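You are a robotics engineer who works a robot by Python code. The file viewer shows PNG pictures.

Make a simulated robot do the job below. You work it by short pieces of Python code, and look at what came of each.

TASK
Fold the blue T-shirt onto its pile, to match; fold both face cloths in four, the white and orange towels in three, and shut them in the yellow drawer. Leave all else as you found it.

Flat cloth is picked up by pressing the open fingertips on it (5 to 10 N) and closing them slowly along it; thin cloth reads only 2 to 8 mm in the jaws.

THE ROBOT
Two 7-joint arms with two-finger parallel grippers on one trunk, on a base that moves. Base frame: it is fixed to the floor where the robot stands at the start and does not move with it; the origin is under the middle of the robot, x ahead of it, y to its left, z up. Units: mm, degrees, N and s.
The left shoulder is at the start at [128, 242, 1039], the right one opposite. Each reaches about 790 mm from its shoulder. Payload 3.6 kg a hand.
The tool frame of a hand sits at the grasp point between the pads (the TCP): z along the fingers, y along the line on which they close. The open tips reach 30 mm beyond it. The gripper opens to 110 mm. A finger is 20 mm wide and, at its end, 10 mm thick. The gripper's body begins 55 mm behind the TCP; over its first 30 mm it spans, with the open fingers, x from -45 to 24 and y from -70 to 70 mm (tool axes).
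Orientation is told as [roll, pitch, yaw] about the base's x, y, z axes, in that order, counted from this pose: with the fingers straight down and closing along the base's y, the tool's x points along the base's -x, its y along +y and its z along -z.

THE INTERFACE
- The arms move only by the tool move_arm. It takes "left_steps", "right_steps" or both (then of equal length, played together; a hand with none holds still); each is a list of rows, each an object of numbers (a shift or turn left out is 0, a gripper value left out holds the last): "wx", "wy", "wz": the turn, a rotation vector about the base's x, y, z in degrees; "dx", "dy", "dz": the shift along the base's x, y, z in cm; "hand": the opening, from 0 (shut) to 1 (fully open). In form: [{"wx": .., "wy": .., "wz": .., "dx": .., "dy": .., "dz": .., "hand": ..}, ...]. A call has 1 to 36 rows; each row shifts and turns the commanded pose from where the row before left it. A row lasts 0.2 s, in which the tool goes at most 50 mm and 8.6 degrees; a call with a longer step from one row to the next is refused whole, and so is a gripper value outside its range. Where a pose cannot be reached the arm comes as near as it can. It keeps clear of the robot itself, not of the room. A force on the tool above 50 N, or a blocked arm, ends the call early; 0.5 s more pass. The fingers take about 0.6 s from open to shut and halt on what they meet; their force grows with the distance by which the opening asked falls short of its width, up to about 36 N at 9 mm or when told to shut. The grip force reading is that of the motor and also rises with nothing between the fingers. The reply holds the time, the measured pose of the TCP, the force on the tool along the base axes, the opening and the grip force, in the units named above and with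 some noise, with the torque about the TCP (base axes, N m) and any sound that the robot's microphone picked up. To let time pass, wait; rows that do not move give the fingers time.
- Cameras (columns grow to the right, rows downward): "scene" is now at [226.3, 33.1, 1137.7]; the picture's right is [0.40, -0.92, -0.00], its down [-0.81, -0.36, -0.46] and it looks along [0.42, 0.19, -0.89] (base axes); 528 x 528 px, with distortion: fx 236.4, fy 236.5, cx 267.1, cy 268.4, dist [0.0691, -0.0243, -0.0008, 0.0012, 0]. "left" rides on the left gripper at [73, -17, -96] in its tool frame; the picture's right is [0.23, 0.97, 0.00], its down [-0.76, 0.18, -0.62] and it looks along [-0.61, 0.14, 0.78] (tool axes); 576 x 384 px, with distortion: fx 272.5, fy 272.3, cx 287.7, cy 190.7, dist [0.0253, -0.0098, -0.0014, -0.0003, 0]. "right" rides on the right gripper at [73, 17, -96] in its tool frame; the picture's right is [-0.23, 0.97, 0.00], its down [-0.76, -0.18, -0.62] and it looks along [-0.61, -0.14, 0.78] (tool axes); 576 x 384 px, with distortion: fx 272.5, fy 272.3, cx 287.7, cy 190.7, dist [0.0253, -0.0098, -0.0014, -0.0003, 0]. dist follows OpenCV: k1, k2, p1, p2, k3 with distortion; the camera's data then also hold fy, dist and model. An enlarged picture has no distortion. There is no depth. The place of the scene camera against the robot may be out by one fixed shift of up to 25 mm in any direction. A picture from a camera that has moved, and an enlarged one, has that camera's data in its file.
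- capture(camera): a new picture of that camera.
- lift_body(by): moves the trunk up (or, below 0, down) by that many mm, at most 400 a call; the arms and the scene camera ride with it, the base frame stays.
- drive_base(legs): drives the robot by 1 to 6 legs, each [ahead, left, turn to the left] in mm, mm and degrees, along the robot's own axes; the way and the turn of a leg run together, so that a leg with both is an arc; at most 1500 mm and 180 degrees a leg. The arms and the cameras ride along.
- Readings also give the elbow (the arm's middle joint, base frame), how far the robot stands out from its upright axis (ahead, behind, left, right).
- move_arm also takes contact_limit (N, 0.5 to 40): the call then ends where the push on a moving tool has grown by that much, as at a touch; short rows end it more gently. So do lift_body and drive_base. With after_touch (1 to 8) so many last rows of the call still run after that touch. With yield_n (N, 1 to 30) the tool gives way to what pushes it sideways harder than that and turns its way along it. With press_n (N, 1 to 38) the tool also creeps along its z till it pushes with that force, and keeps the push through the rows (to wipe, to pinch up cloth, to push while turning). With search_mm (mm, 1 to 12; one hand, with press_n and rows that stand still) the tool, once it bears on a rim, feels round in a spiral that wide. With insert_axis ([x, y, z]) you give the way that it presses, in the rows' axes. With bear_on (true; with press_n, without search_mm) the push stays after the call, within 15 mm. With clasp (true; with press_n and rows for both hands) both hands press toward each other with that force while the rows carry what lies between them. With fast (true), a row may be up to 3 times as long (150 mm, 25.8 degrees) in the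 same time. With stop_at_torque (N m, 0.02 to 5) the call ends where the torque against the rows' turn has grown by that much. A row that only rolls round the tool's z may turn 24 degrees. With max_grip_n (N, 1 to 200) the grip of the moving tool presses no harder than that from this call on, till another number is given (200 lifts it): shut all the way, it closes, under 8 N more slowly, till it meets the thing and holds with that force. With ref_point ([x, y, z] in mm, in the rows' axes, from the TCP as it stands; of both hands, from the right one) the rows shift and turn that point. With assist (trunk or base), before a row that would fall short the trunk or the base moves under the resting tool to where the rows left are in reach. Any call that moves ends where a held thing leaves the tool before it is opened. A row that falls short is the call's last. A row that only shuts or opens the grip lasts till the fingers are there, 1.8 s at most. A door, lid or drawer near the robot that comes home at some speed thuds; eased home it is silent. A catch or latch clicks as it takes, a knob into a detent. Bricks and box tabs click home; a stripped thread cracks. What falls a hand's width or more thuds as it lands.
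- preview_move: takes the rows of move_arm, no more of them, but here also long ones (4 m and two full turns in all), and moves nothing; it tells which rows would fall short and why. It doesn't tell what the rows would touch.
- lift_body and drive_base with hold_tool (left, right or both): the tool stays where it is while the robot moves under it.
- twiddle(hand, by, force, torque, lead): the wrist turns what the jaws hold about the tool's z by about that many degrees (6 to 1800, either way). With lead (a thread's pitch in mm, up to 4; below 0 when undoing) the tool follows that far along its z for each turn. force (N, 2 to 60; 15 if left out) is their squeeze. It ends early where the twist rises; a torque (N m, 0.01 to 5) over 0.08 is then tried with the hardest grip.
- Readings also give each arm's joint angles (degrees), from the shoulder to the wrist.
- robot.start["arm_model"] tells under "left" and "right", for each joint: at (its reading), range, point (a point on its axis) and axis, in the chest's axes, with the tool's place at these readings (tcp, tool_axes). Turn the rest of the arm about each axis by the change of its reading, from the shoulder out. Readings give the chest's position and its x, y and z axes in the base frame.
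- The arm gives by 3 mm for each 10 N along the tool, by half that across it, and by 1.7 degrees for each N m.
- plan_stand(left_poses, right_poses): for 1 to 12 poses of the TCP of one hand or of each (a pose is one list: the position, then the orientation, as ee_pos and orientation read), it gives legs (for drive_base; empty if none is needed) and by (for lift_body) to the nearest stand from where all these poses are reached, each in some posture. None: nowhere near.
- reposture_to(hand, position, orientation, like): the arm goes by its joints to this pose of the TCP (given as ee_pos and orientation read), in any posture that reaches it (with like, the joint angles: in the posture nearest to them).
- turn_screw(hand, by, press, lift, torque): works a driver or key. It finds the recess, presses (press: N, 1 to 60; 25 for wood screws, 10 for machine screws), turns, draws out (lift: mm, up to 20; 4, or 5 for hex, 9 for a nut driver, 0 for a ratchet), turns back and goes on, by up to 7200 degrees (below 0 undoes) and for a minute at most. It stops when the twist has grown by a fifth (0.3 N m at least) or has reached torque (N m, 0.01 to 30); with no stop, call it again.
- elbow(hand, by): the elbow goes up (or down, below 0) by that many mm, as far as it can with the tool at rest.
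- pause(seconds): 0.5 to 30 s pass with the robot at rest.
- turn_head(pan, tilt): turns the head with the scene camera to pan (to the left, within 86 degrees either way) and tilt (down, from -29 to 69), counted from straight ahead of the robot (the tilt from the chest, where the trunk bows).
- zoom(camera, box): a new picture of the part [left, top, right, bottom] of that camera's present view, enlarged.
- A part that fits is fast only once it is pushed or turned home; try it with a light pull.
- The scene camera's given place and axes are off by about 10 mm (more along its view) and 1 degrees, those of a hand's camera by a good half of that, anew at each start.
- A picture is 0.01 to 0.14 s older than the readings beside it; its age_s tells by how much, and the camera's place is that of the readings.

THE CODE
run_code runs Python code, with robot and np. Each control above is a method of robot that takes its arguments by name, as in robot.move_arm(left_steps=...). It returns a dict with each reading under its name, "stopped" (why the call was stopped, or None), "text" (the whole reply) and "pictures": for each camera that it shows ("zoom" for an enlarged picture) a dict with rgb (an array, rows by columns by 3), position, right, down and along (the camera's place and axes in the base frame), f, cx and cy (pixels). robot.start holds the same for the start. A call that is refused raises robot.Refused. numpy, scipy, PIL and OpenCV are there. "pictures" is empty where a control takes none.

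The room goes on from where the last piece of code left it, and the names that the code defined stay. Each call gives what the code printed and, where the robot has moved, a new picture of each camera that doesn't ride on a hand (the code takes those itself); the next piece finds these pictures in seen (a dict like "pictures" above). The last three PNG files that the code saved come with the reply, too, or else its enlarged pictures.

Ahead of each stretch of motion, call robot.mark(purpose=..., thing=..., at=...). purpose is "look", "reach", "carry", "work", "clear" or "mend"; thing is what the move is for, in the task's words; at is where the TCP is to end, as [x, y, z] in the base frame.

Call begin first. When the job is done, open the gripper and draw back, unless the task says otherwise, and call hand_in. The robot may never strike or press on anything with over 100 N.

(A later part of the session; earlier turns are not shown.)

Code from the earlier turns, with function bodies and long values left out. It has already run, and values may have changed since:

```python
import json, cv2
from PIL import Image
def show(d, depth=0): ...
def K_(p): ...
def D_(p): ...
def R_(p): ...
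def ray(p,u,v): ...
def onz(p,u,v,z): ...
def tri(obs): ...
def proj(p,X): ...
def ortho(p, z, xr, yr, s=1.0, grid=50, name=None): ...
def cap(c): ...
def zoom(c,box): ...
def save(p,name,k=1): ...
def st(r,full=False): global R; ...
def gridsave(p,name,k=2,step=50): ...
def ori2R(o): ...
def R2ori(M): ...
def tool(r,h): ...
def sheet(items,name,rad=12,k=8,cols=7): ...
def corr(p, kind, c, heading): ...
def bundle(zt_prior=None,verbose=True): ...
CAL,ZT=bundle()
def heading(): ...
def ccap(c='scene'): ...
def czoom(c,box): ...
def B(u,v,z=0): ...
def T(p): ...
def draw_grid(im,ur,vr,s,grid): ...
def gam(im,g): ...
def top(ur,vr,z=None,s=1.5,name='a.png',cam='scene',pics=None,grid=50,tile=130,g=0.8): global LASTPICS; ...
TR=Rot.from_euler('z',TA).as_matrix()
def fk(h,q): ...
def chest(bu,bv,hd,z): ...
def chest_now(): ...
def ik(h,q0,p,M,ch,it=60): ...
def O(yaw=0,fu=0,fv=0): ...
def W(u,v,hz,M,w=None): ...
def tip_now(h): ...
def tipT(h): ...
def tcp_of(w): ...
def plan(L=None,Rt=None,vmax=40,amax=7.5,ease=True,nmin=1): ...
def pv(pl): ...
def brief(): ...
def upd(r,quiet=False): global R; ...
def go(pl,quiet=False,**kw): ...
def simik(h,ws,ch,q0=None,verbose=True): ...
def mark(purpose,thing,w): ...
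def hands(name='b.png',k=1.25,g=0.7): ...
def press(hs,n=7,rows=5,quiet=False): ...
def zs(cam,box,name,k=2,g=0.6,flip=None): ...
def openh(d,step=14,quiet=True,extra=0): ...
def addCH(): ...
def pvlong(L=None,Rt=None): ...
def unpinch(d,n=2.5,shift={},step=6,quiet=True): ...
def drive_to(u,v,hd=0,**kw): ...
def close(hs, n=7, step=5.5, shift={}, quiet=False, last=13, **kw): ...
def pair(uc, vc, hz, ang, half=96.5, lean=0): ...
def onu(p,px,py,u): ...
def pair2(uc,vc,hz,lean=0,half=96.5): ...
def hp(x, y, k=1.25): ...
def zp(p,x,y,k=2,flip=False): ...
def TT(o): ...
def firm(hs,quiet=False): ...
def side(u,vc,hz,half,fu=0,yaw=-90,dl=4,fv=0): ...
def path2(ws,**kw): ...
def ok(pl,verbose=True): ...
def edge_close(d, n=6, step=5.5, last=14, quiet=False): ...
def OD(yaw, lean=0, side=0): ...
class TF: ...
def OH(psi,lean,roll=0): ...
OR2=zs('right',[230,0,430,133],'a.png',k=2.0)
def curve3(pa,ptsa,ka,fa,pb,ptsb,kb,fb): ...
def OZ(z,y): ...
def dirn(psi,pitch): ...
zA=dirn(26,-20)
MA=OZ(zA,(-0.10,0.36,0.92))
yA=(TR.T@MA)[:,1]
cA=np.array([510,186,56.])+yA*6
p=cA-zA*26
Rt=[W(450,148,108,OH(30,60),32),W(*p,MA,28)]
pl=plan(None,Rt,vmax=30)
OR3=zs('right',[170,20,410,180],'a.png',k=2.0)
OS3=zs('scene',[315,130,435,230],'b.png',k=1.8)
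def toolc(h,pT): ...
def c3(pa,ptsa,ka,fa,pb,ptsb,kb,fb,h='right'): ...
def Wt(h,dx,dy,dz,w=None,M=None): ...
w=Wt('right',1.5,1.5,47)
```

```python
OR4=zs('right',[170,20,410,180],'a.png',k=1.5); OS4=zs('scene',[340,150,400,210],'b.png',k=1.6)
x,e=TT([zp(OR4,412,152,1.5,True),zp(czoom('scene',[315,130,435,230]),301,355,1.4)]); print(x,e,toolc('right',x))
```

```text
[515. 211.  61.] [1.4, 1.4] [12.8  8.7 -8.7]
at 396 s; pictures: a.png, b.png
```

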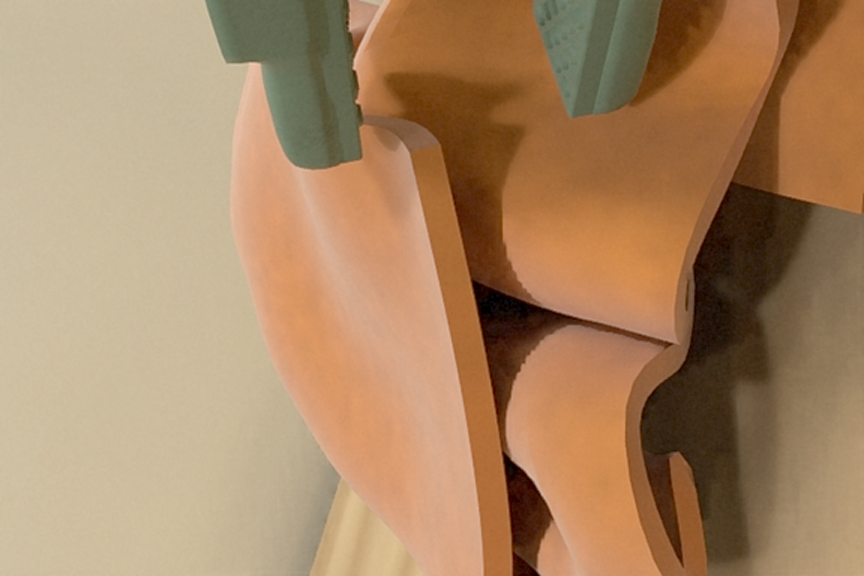

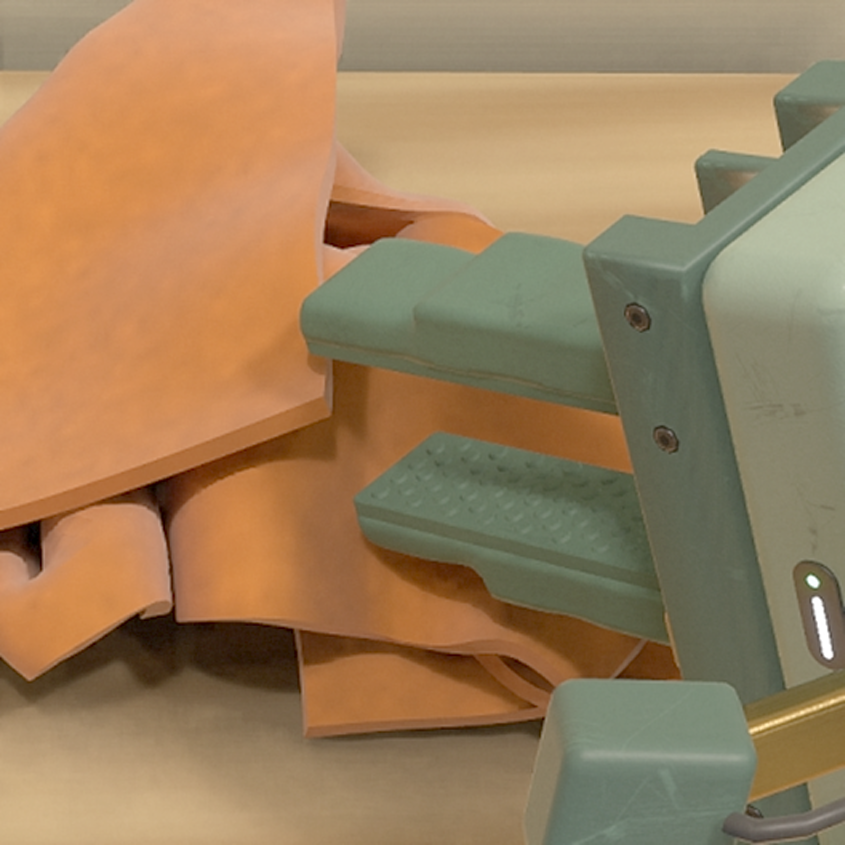

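```python
ws=[Wt('right',7,9,5),Wt('right',12,11,23)]
mark('reach','orange towel',ws[-1])
go(plan(None,ws,vmax=9),quiet=True)
zs('right',[170,20,410,180],'a.png',k=1.2)
```

```text
at 397 s; pictures: scene, a.png
```

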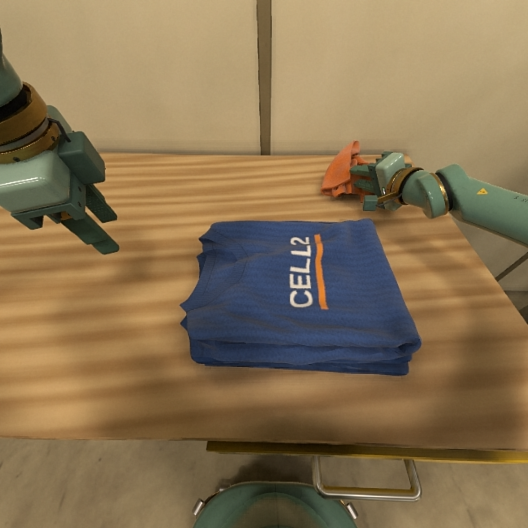

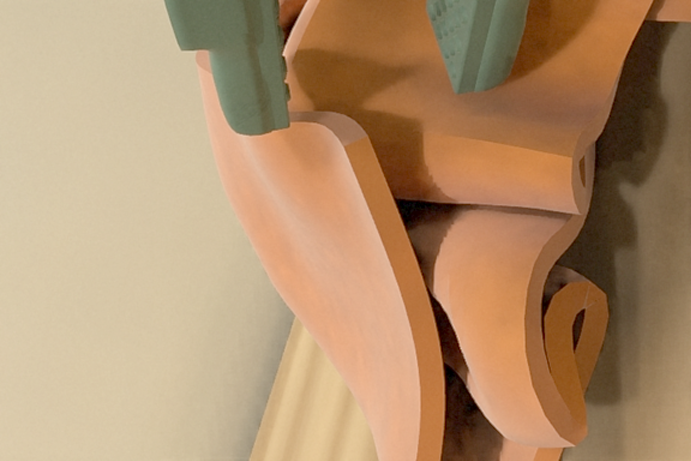

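```python
OR5=zs('right',[200,40,380,160],'a.png',k=1.5); OS5=zs('scene',[315,135,395,215],'b.png',k=1.7); brief()
```

```text
t=397.4 stop=None base=[-261.  405.] hd=0.4 chestz=1089.3
 l: tip=[217.1 645.4 160. ] o=[  9.4  -3.3 -70.5] F=[0.2, -0.4, 0.6] w=44.4 g=0.1 q=[116, 56, -86, 121, 133, -116, 33]
 r: tip=[542.2 224.6  52.4] o=[ 68.3 -21.1 -55.9] F=[-0.9, 2.3, -0.4] w=28.0 g=0.1 q=[82, 36, -80, 66, -134, 13, -89]
  >> right joints allow a turn about the tool's z of: [350.0, -120.0]
at 397 s; pictures: a.png, b.png
```

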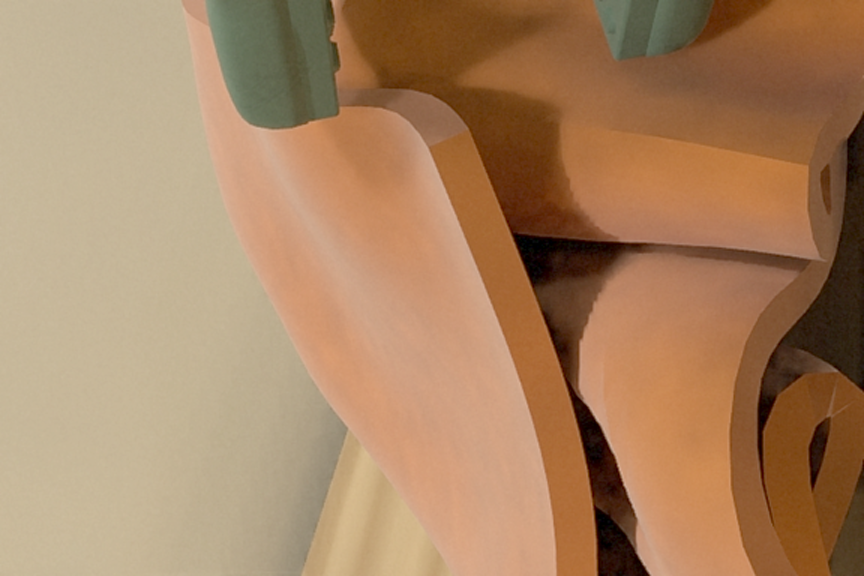

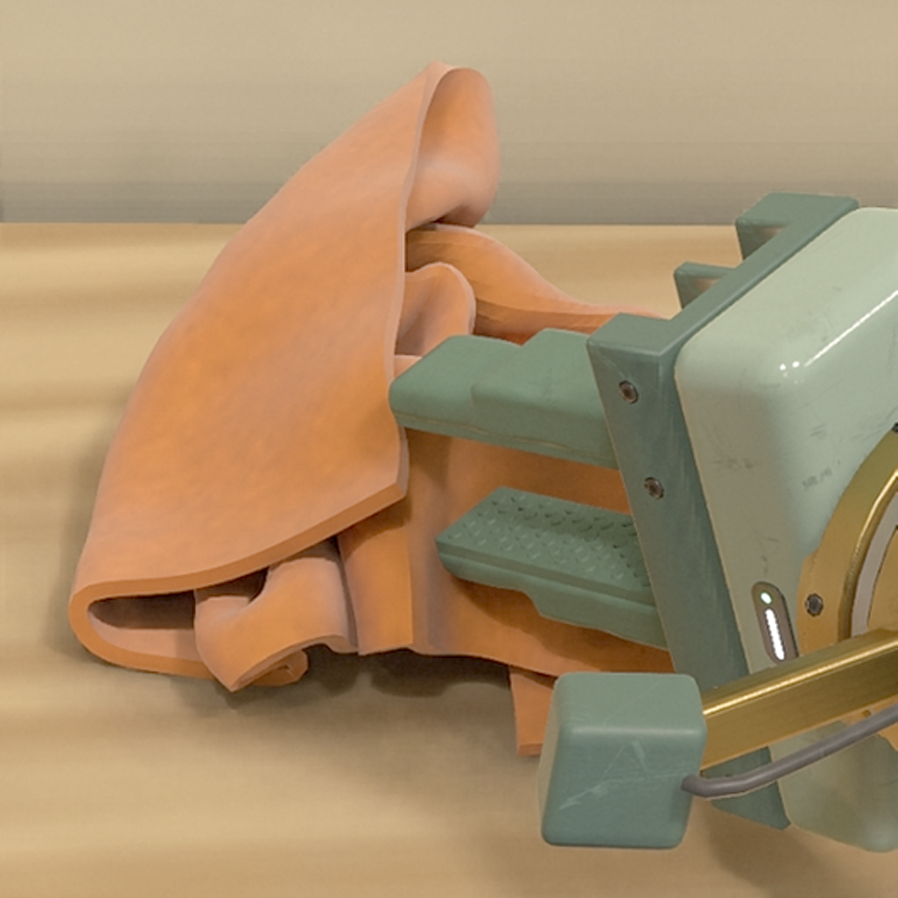

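```python
ws=[Wt('right',5,15,1,38),Wt('right',9,19,14,38),Wt('right',11,22,29,38)]
mark('mend','orange towel',ws[-1])
go(plan(None,ws,vmax=9),quiet=True)
OR5=zs('right',[200,40,380,160],'a.png',k=1.3); OS5=zs('scene',[310,135,390,215],'b.png',k=1.4); brief()
```

```text
t=399.1 stop=None base=[-261.  405.] hd=0.4 chestz=1089.2
 l: tip=[217.2 645.6 159.8] o=[  9.4  -3.3 -70.5] F=[0.2, -0.5, 0.6] w=44.4 g=0.0 q=[116, 55, -86, 121, 133, -116, 33]
 r: tip=[563.3 255.2  57.2] o=[ 68.3 -21.1 -55.9] F=[-0.9, 2.3, -0.2] w=38.1 g=0.1 q=[85, 29, -83, 59, -130, 12, -90]
  >> right joints allow a turn about the tool's z of: [340.0, -130.0]
at 399 s; pictures: scene, a.png, b.png
```

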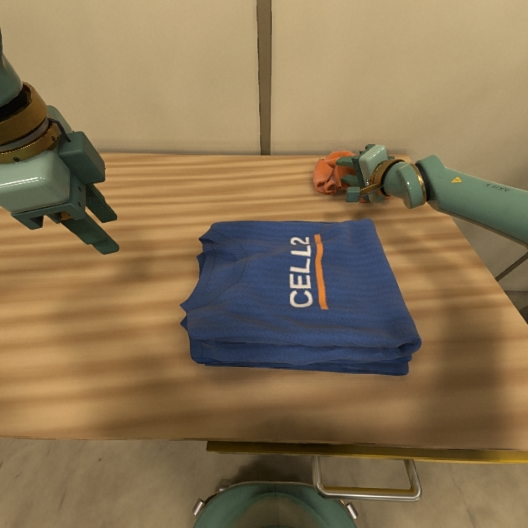

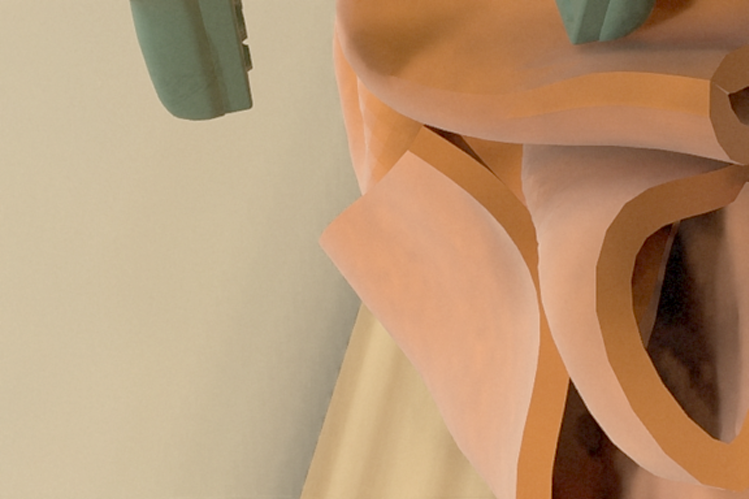

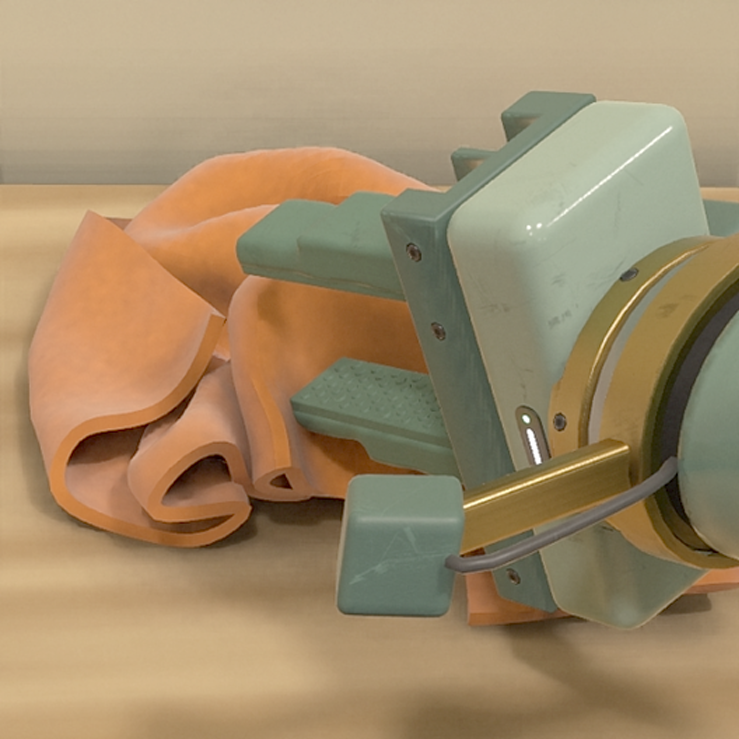

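```python
x,e=TT([zp(OR5,408,152,1.3,True),zp(OS5,212,316,1.4)]); print(x,e,toolc('right',x))
x,e=TT([zp(OR5,322,238,1.3,True),zp(OS5,90,212,1.4)]); print(x,e,toolc('right',x))
OR6=zs('right',[100,0,420,213],'a.png',k=1.8); OS6=zs('scene',[300,125,420,245],'b.png',k=1.7)
```

```text
[581. 269.  47.] [1.1, 1.1] [ 5.1 -0.  24.1]
[665. 291.  35.] [0.0, 0.0] [-17.6  10.1 108.2]
at 399 s; pictures: a.png, b.png
```

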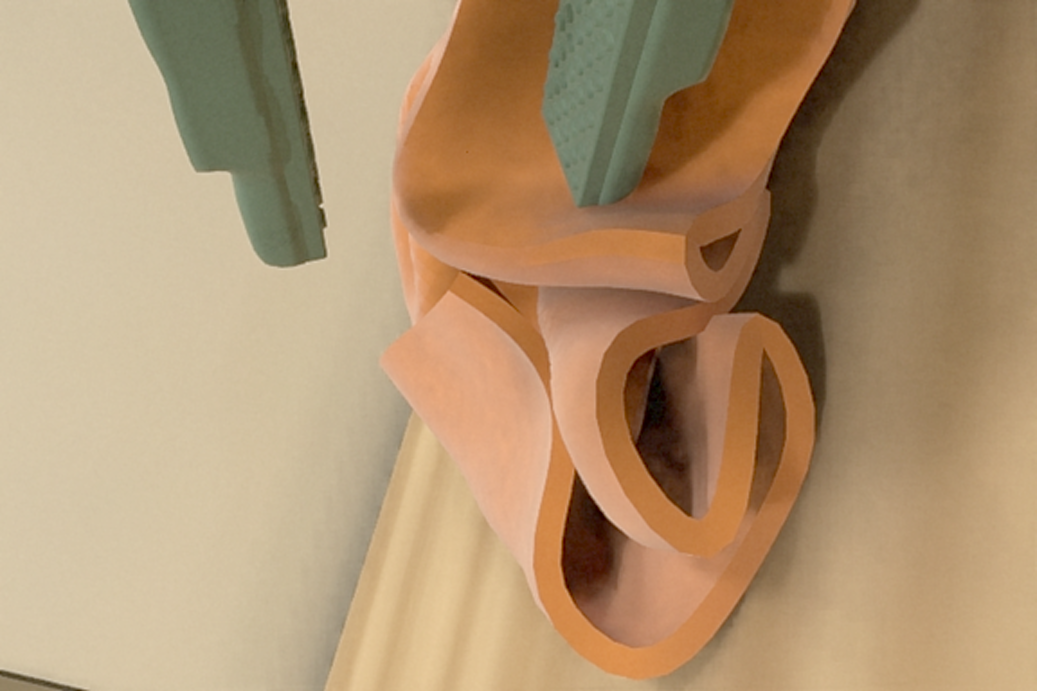

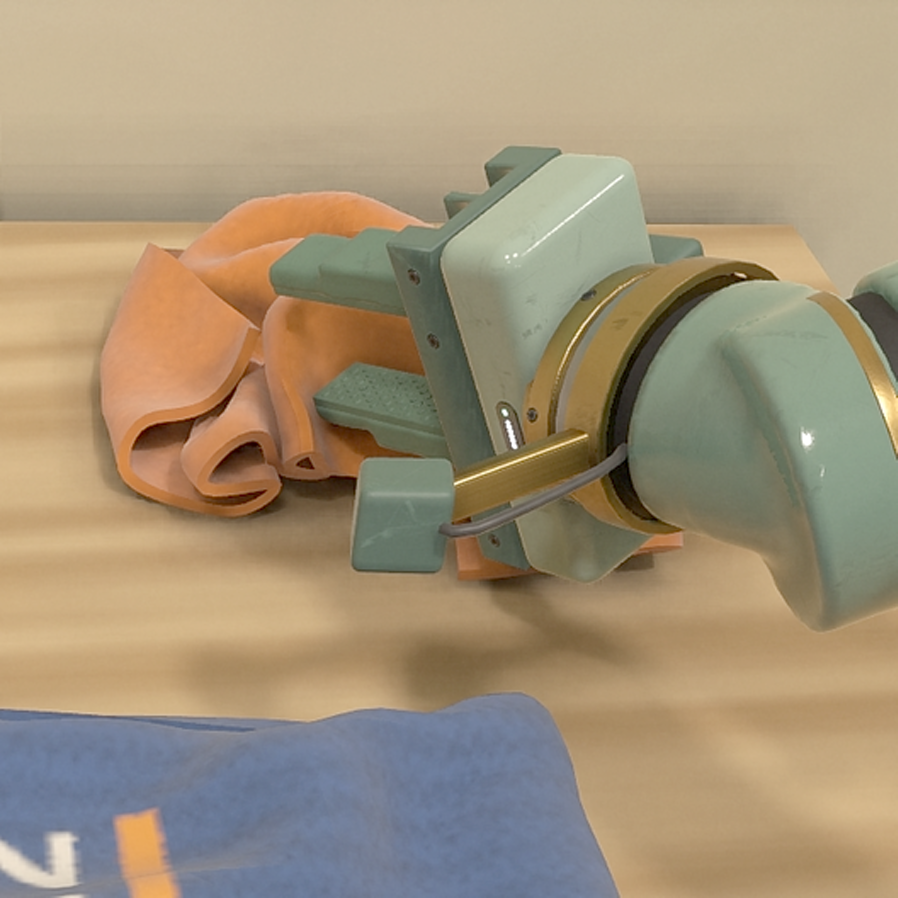

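```python
ws=[Wt('right',-6,10,-25),W(500,215,110,OH(20,55)),W(470,185,115,OH(10,32),38)]
mark('mend','orange towel',ws[-1])
pl=plan(None,ws,vmax=35)
if ok(pl): go(pl)
OR6=ccap('right'); Image.fromarray(cv2.resize(gam(OR6['rgb'],.7)[::-1,::-1],None,fx=1.8,fy=1.8,interpolation=cv2.INTER_CUBIC)).save('a.png'); OS6=zs('scene',[300,125,420,245],'b.png',k=1.7)
```

```text
rows 10 every row is in reach
t=401.6 stop=None base=[-261.  405.] hd=0.4 chestz=1089.3
 l: tip=[217.3 645.4 159.8] o=[  9.4  -3.3 -70.5] F=[0.1, -0.3, 0.6] w=44.4 g=0.0 q=[116, 55, -86, 121, 132, -116, 33]
 r: tip=[470.  185.2 114.2] o=[ 32.3   0.  -80. ] F=[-0.4, 0.9, -0.1] w=38.1 g=0.0 q=[102, 37, -82, 76, -133, 80, -81]
  >> right joints allow a turn about the tool's z of: [270.0, -100.0]
at 402 s; pictures: scene, a.png, b.png
```

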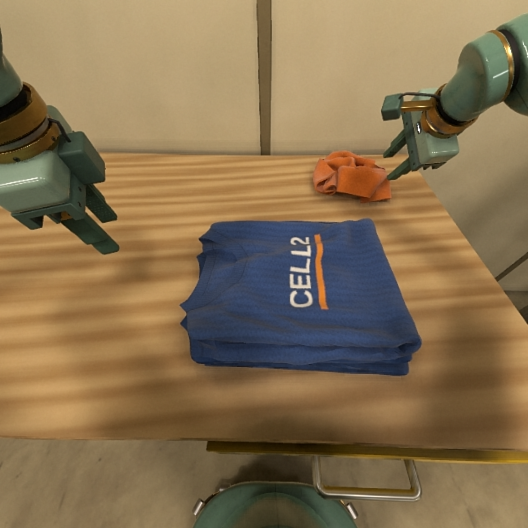

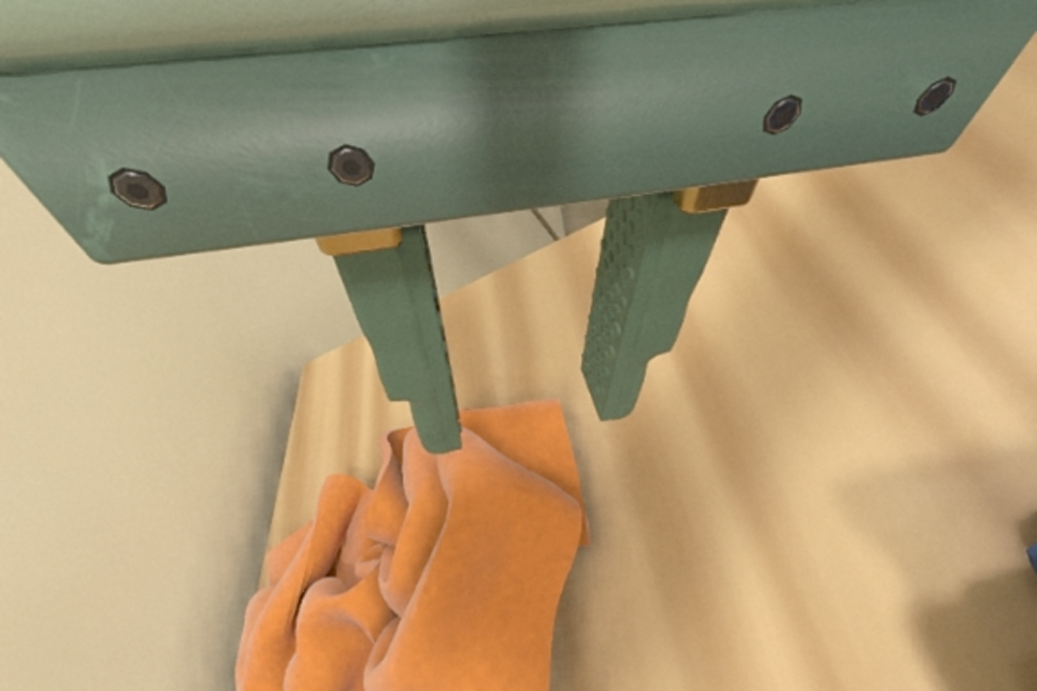

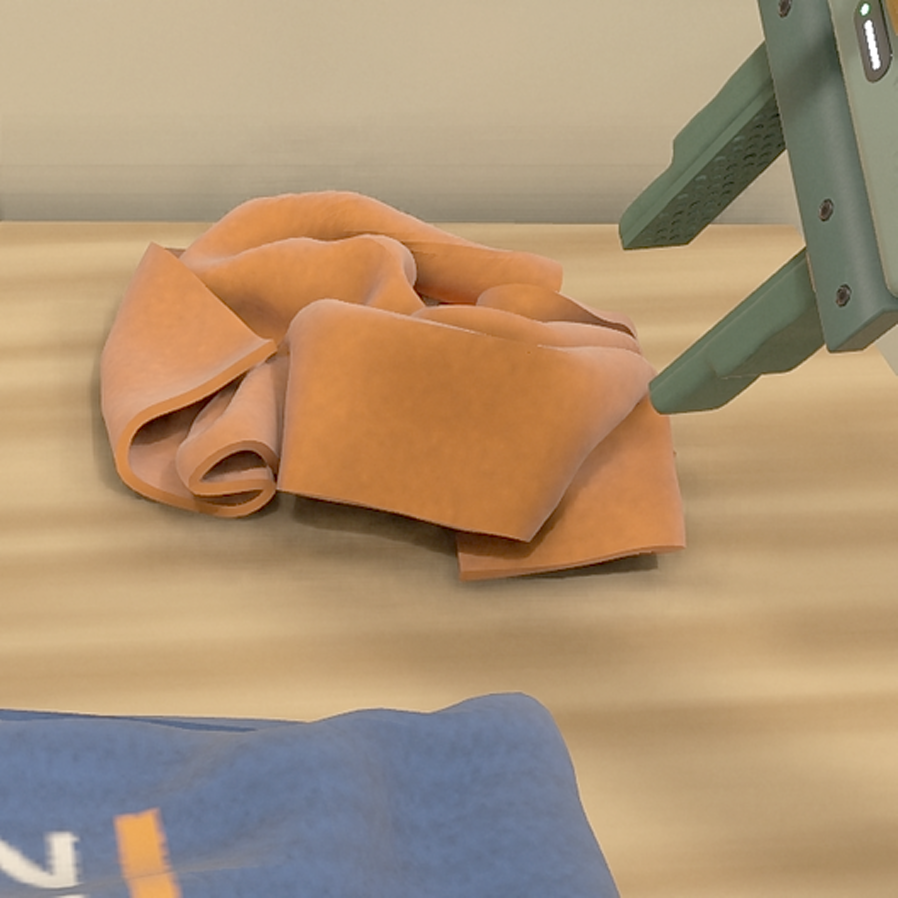

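```python
OR7=zs('right',[220,60,370,180],'a.png',k=1.8,g=0.9); OS7=zs('scene',[350,160,400,210],'b.png',k=1.9,g=0.8)
```

```text
at 402 s; pictures: a.png, b.png
```

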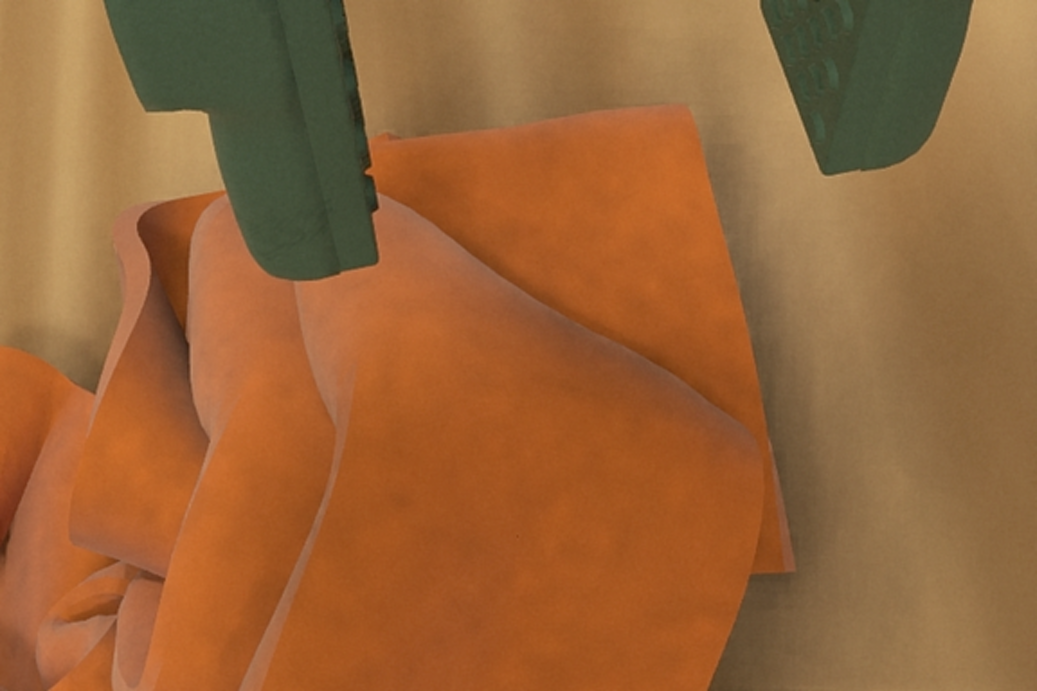

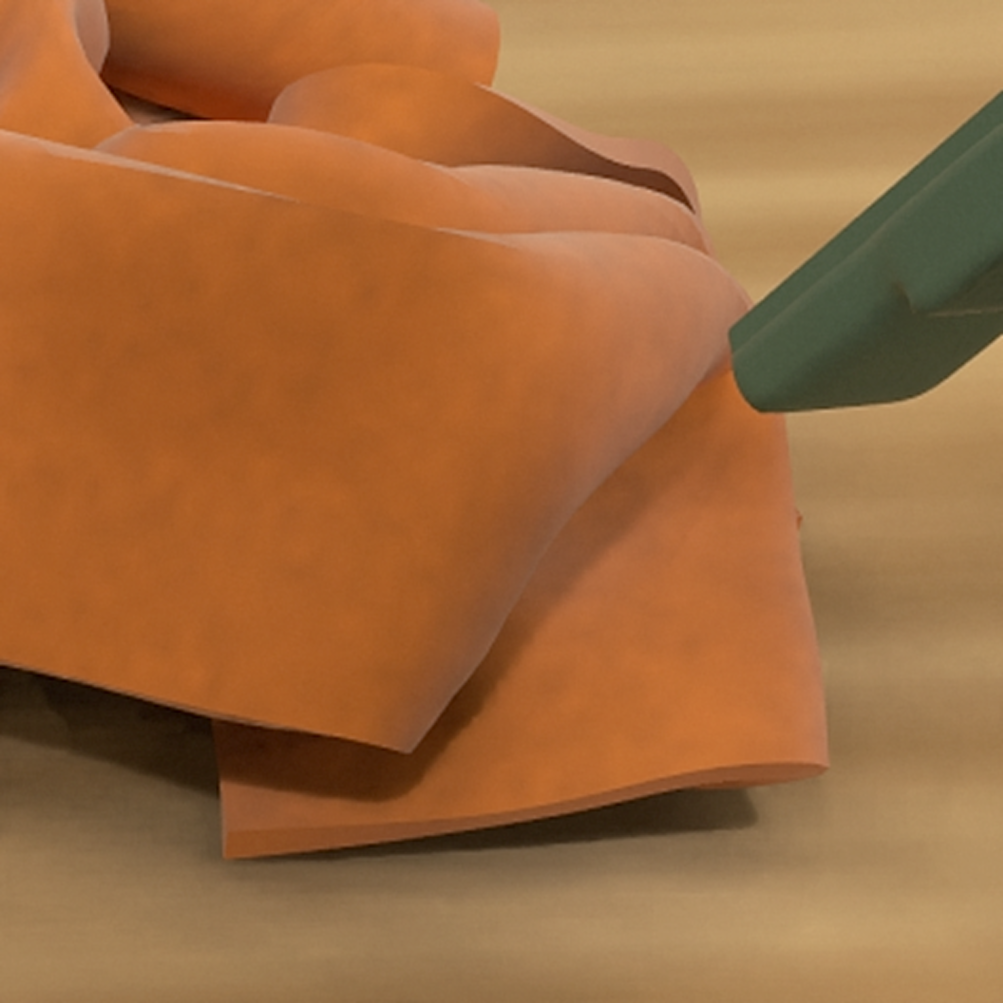

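```python
k1,k2=1.8,1.9
for nm,a,b in [('Bc top',(783,572),(225,831)),('Bc bot',(795,570),(224,857)),('c3',(690,106),(829,768)),('overhang nose',(757,440),(411,752))]:
    print(nm,TT([zp(OR7,*a,k1,True),zp(OS7,*b,k2)]))
print('overhang edge'); c3(OR7,[(752,570),(712,680)],k1,True,OS7,[(411,752),(215,717),(0,665)],k2,False)
top((440,640),(80,340),s=3.6,name='a.png',z=ZT+4,pics=[OR6,OR7],grid=20);
```

```text
Bc top (array([503., 200.,   5.]), [0.0, 0.0])
Bc bot (array([502., 200.,   1.]), [0.1, 0.1])
c3 (array([502., 129.,  15.]), [0.7, 0.7])
overhang nose (array([496., 185.,  21.]), [1.3, 1.3])
overhang edge
(752, 570) (array([499., 203.,  23.]), [0.1, 0.1]) [ 12.6 -21.9  94. ]
(712, 680) (array([508., 215.,  20.]), [0.0, 0.0]) [ 22.8 -14.3 102.4]
at 402 s; pictures: a.png
```

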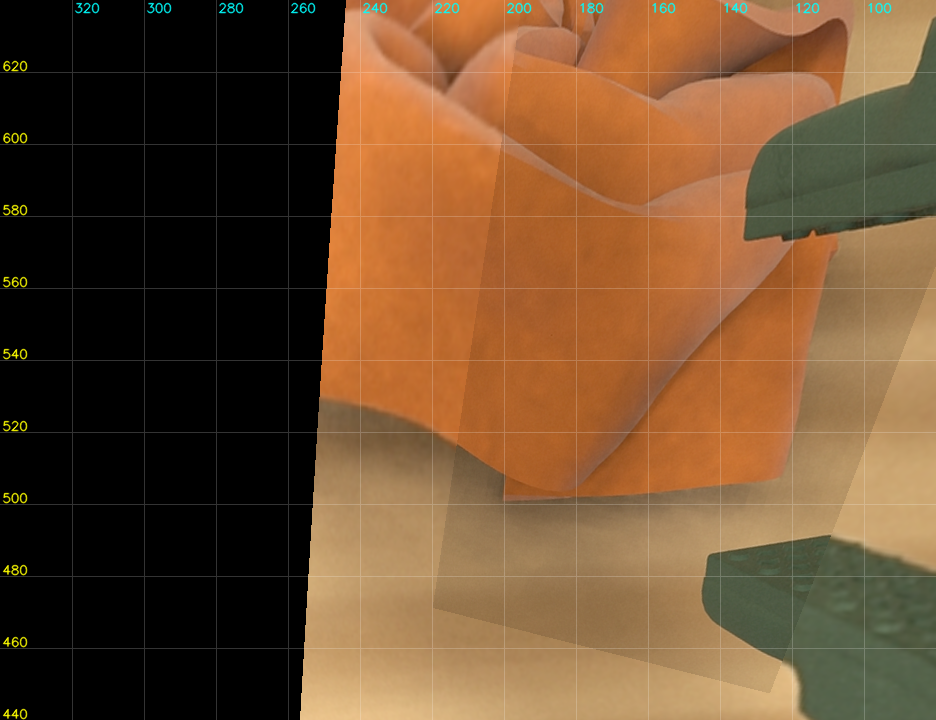

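```python
MB=O(-178,30,0)
ws=[W(474,172,80,O(-130,31,2),32),W(484,161,28,MB,28),W(503,160,16,MB,28),W(521,160,13,MB,28)]
mark('reach','orange towel',ws[-1])
pl=plan(None,ws,vmax=22)
if ok(pl): go(pl)
OR7=zs('right',[190,40,410,200],'a.png',k=1.6,g=0.8); OS7=zs('scene',[335,150,405,220],'b.png',k=1.6,g=0.8)
```

```text
rows 16 every row is in reach
t=405.3 stop=None base=[-261.  405.] hd=0.4 chestz=1088.6
 l: tip=[217.2 645.3 160. ] o=[  9.4  -3.3 -70.5] F=[0.2, -0.4, 0.6] w=44.4 g=0.1 q=[116, 56, -86, 121, 133, -116, 33]
 r: tip=[521.1 160.1  14. ] o=[   0.9   29.6 -177.8] F=[-0.9, 1.1, 0.2] w=28.0 g=0.1 q=[88, 23, -69, 49, -144, 75, 3]
  >> right joints allow a turn about the tool's z of: [180.0, -180.0]
at 405 s; pictures: scene, a.png, b.png
```

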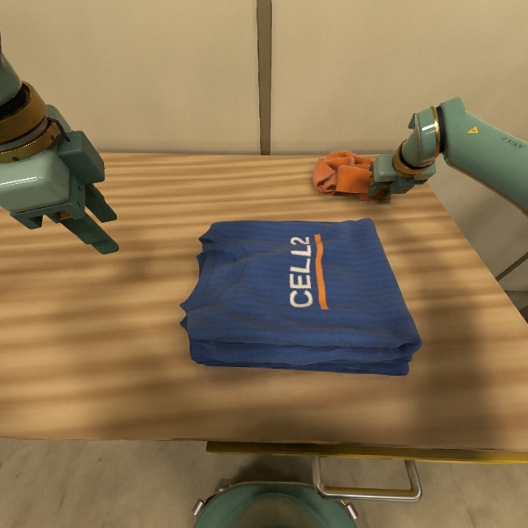

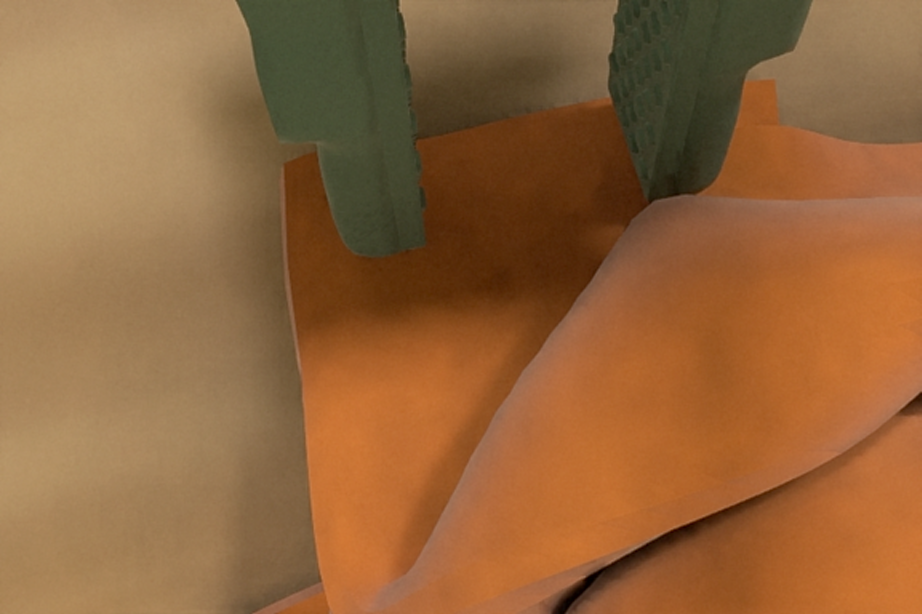

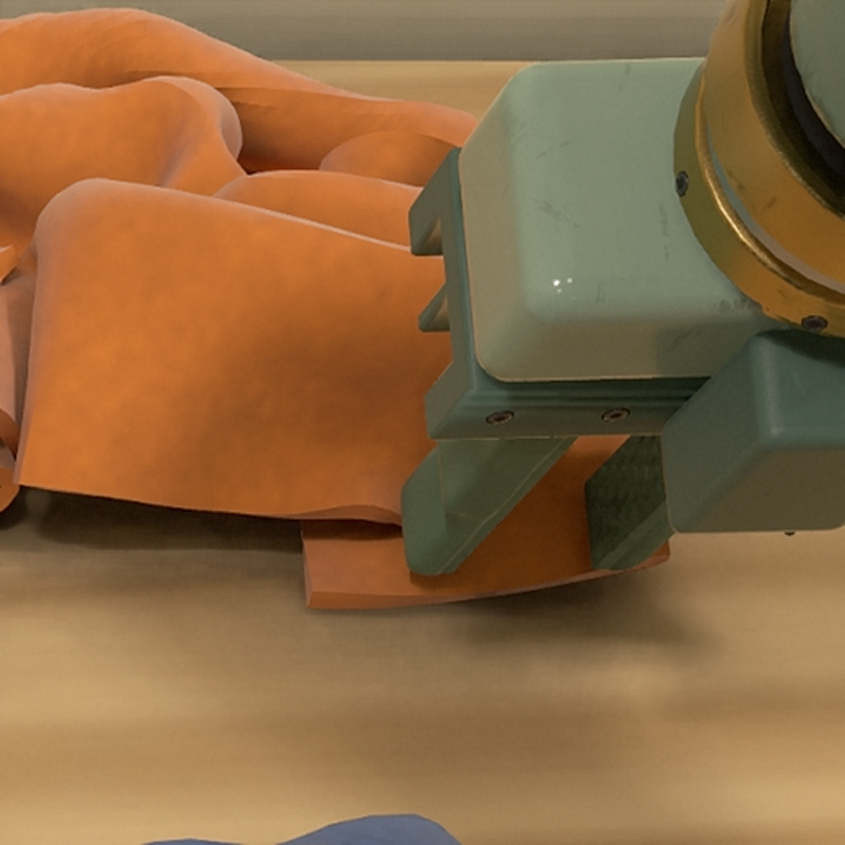

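```python
go(plan(None,[W(523,163,9,O(-178,29,-4))],vmax=8),quiet=True)
press(['right'],6,4); print(tipT('right'))
close(['right'],6,shift={'right':(0,5)}); firm(['right'])
OR7=zs('right',[190,40,410,200],'a.png',k=1.6,g=0.8); OS7=zs('scene',[335,150,405,220],'b.png',k=1.6,g=0.8)
```

```text
t=407.2 stop=None base=[-261.  405.] hd=0.4 chestz=1089.2
 l: tip=[216.9 645.4 160. ] o=[  9.4  -3.4 -70.5] F=[0.1, -0.3, 0.6] w=44.4 g=0.2 q=[116, 56, -86, 121, 132, -116, 33]
 r: tip=[524.4 162.7   7.2] o=[   5.5   29.  -176.2] F=[-1.5, 0.5, 3.2] w=28.0 g=0.0 q=[90, 20, -75, 45, -144, 74, 5]
  >> right joints allow a turn about the tool's z of: [170.0, -180.0]
[524.4 162.7   7.2]
t=408.6 stop=None base=[-261.  405.] hd=0.4 chestz=1089.2
 l: tip=[216.3 645.3 160.2] o=[  9.5  -3.4 -70.5] F=[0.0, -0.2, 0.6] w=44.4 g=0.1 q=[116, 56, -86, 121, 133, -116, 33]
 r: tip=[526.6 167.1   5.5] o=[   5.7   29.2 -176.4] F=[-1.8, 0.1, 4.7] w=0.0 g=27.8 q=[90, 19, -75, 43, -144, 74, 5]
  >> right joints allow a turn about the tool's z of: [170.0, -180.0]
at 409 s; pictures: scene, a.png, b.png
```

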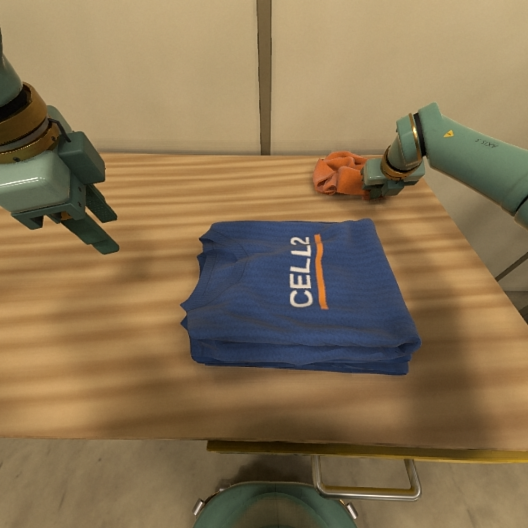

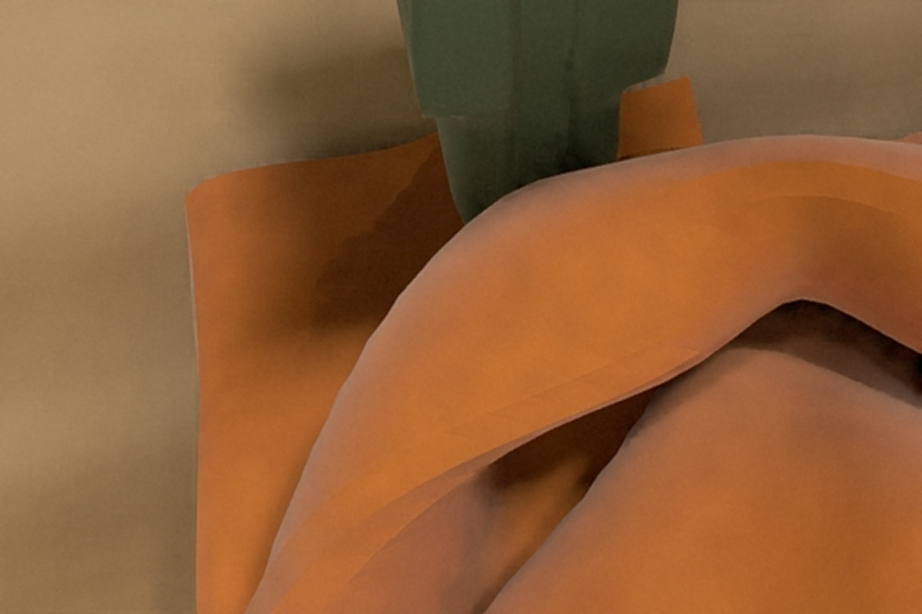

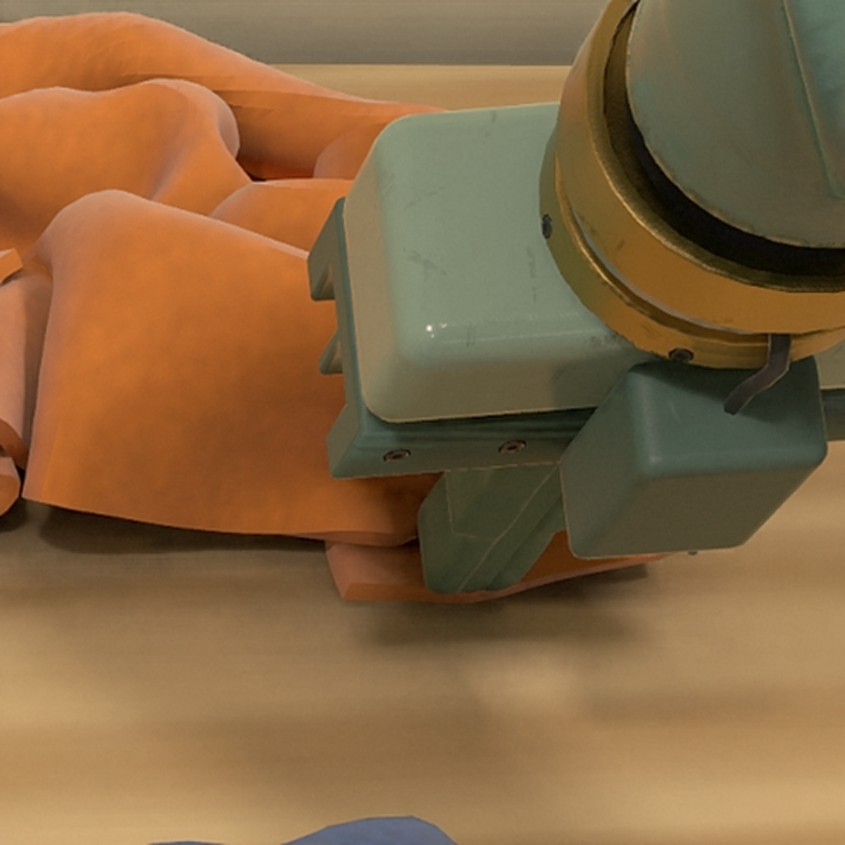

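```python
t=tipT('right'); print(t)
ws=[W(t[0]-30,t[1]-6,t[2]-2.2,O(-177,22,-3)),W(t[0]-62,t[1]-14,t[2]-4.0,O(-178,13,-2))]
mark('mend','orange towel',ws[-1])
pl=plan(None,ws,vmax=12)
if ok(pl): go(pl,contact_limit=12)
OR7=zs('right',[190,40,410,200],'a.png',k=1.6,g=0.8); OS7=zs('scene',[320,140,420,240],'b.png',k=1.6,g=0.8)
```

```text
[526.6 167.1   5.5]
rows 7 every row is in reach
t=411.3 stop=None base=[-261.  405.] hd=0.4 chestz=1089.2
 l: tip=[216.6 645.4 160.1] o=[  9.4  -3.4 -70.5] F=[0.1, -0.2, 0.4] w=44.4 g=0.1 q=[116, 56, -86, 121, 133, -116, 33]
 r: tip=[465.9 154.1   2.9] o=[   2.6   13.3 -177.6] F=[1.7, 1.0, 6.6] w=0.0 g=28.2 q=[93, 24, -79, 48, -137, 92, -5]
  >> right joints allow a turn about the tool's z of: [180.0, -170.0]
at 411 s; pictures: scene, a.png, b.png
```

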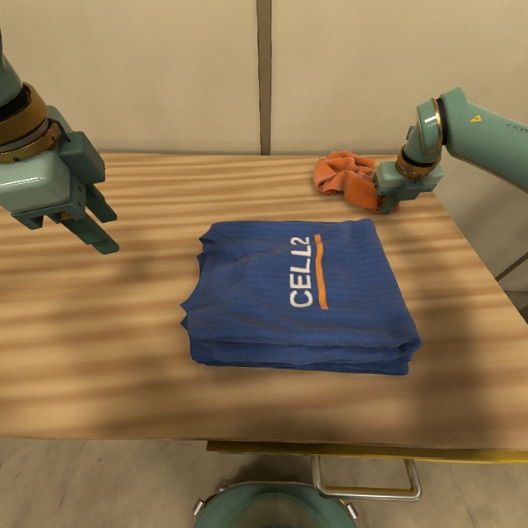

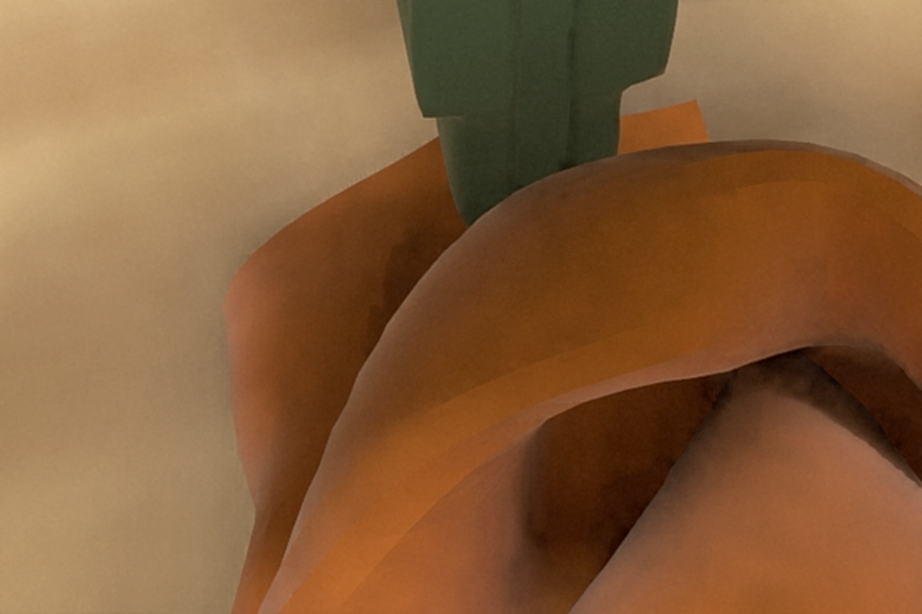

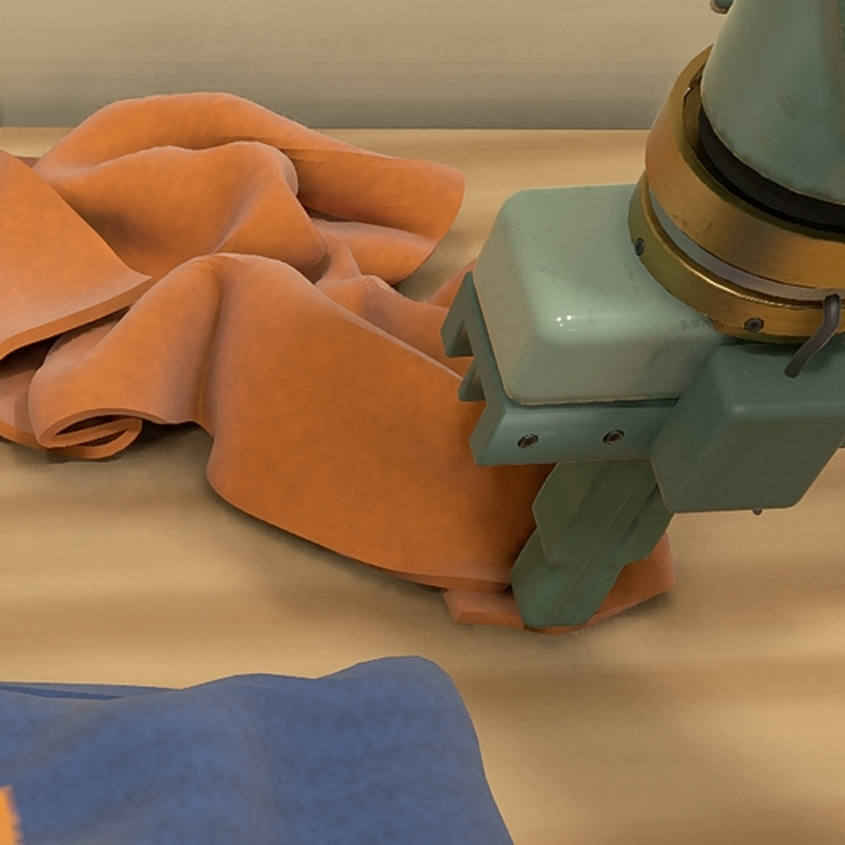

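```python
print(TT([zp(OR7,696,101,1.6,True),zp(OS7,455,612,1.6)]))
print('short edge', TT([zp(OR7,707,140,1.6,True),zp(OS7,446,596,1.6)]))
for x,y in [(445,590),(380,570),(300,535),(500,590)]:
    p=T(onz(*zp(OS7,x,y,1.6),ZT+6)); print((x,y),p.round(0))
print(T(onz(*zp(OS7,455,624,1.6),ZT-2)).round(0),T(onz(*zp(OR7,696,101,1.6,True),ZT+2)).round(0))
```

```text
(array([461., 179.,   3.]), [0.2, 0.2])
short edge (array([467., 179.,   3.]), [0.9, 0.9])
(445, 590) [467. 181. 807.]
(380, 570) [476. 198. 807.]
(300, 535) [492. 218. 807.]
(500, 590) [467. 165. 807.]
[462. 177. 799.] [460. 179. 803.]
at 411 s; pictures: none, as the robot has not moved
```

```python
Mq=O(-169,10,-4)
ws=[W(467,157,9,O(-174,12,-3),14),W(470,163,9,Mq,40),W(470.5,163,6,Mq,40)]
mark('mend','orange towel',ws[-1])
pl=plan(None,ws,vmax=3.5,ease=False)
if ok(pl): go(pl)
OR7=zs('right',[190,40,410,200],'a.png',k=1.6,g=0.8); OS7=zs('scene',[345,165,415,235],'b.png',k=1.6,g=0.8)
```

```text
rows 5 every row is in reach
t=412.8 stop=None base=[-261.  405.] hd=0.4 chestz=1089.2
 l: tip=[216.5 645.2 160.2] o=[  9.5  -3.4 -70.5] F=[0.2, -0.1, 0.4] w=44.4 g=0.0 q=[116, 56, -86, 121, 133, -116, 33]
 r: tip=[469.  162.3   4.3] o=[   5.6    8.5 -168.6] F=[-1.2, -0.2, 4.9] w=39.9 g=0.1 q=[96, 16, -82, 35, -135, 94, -20]
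  >> right joints allow a turn about the tool's z of: [200.0, -150.0]
at 413 s; pictures: scene, a.png, b.png
```

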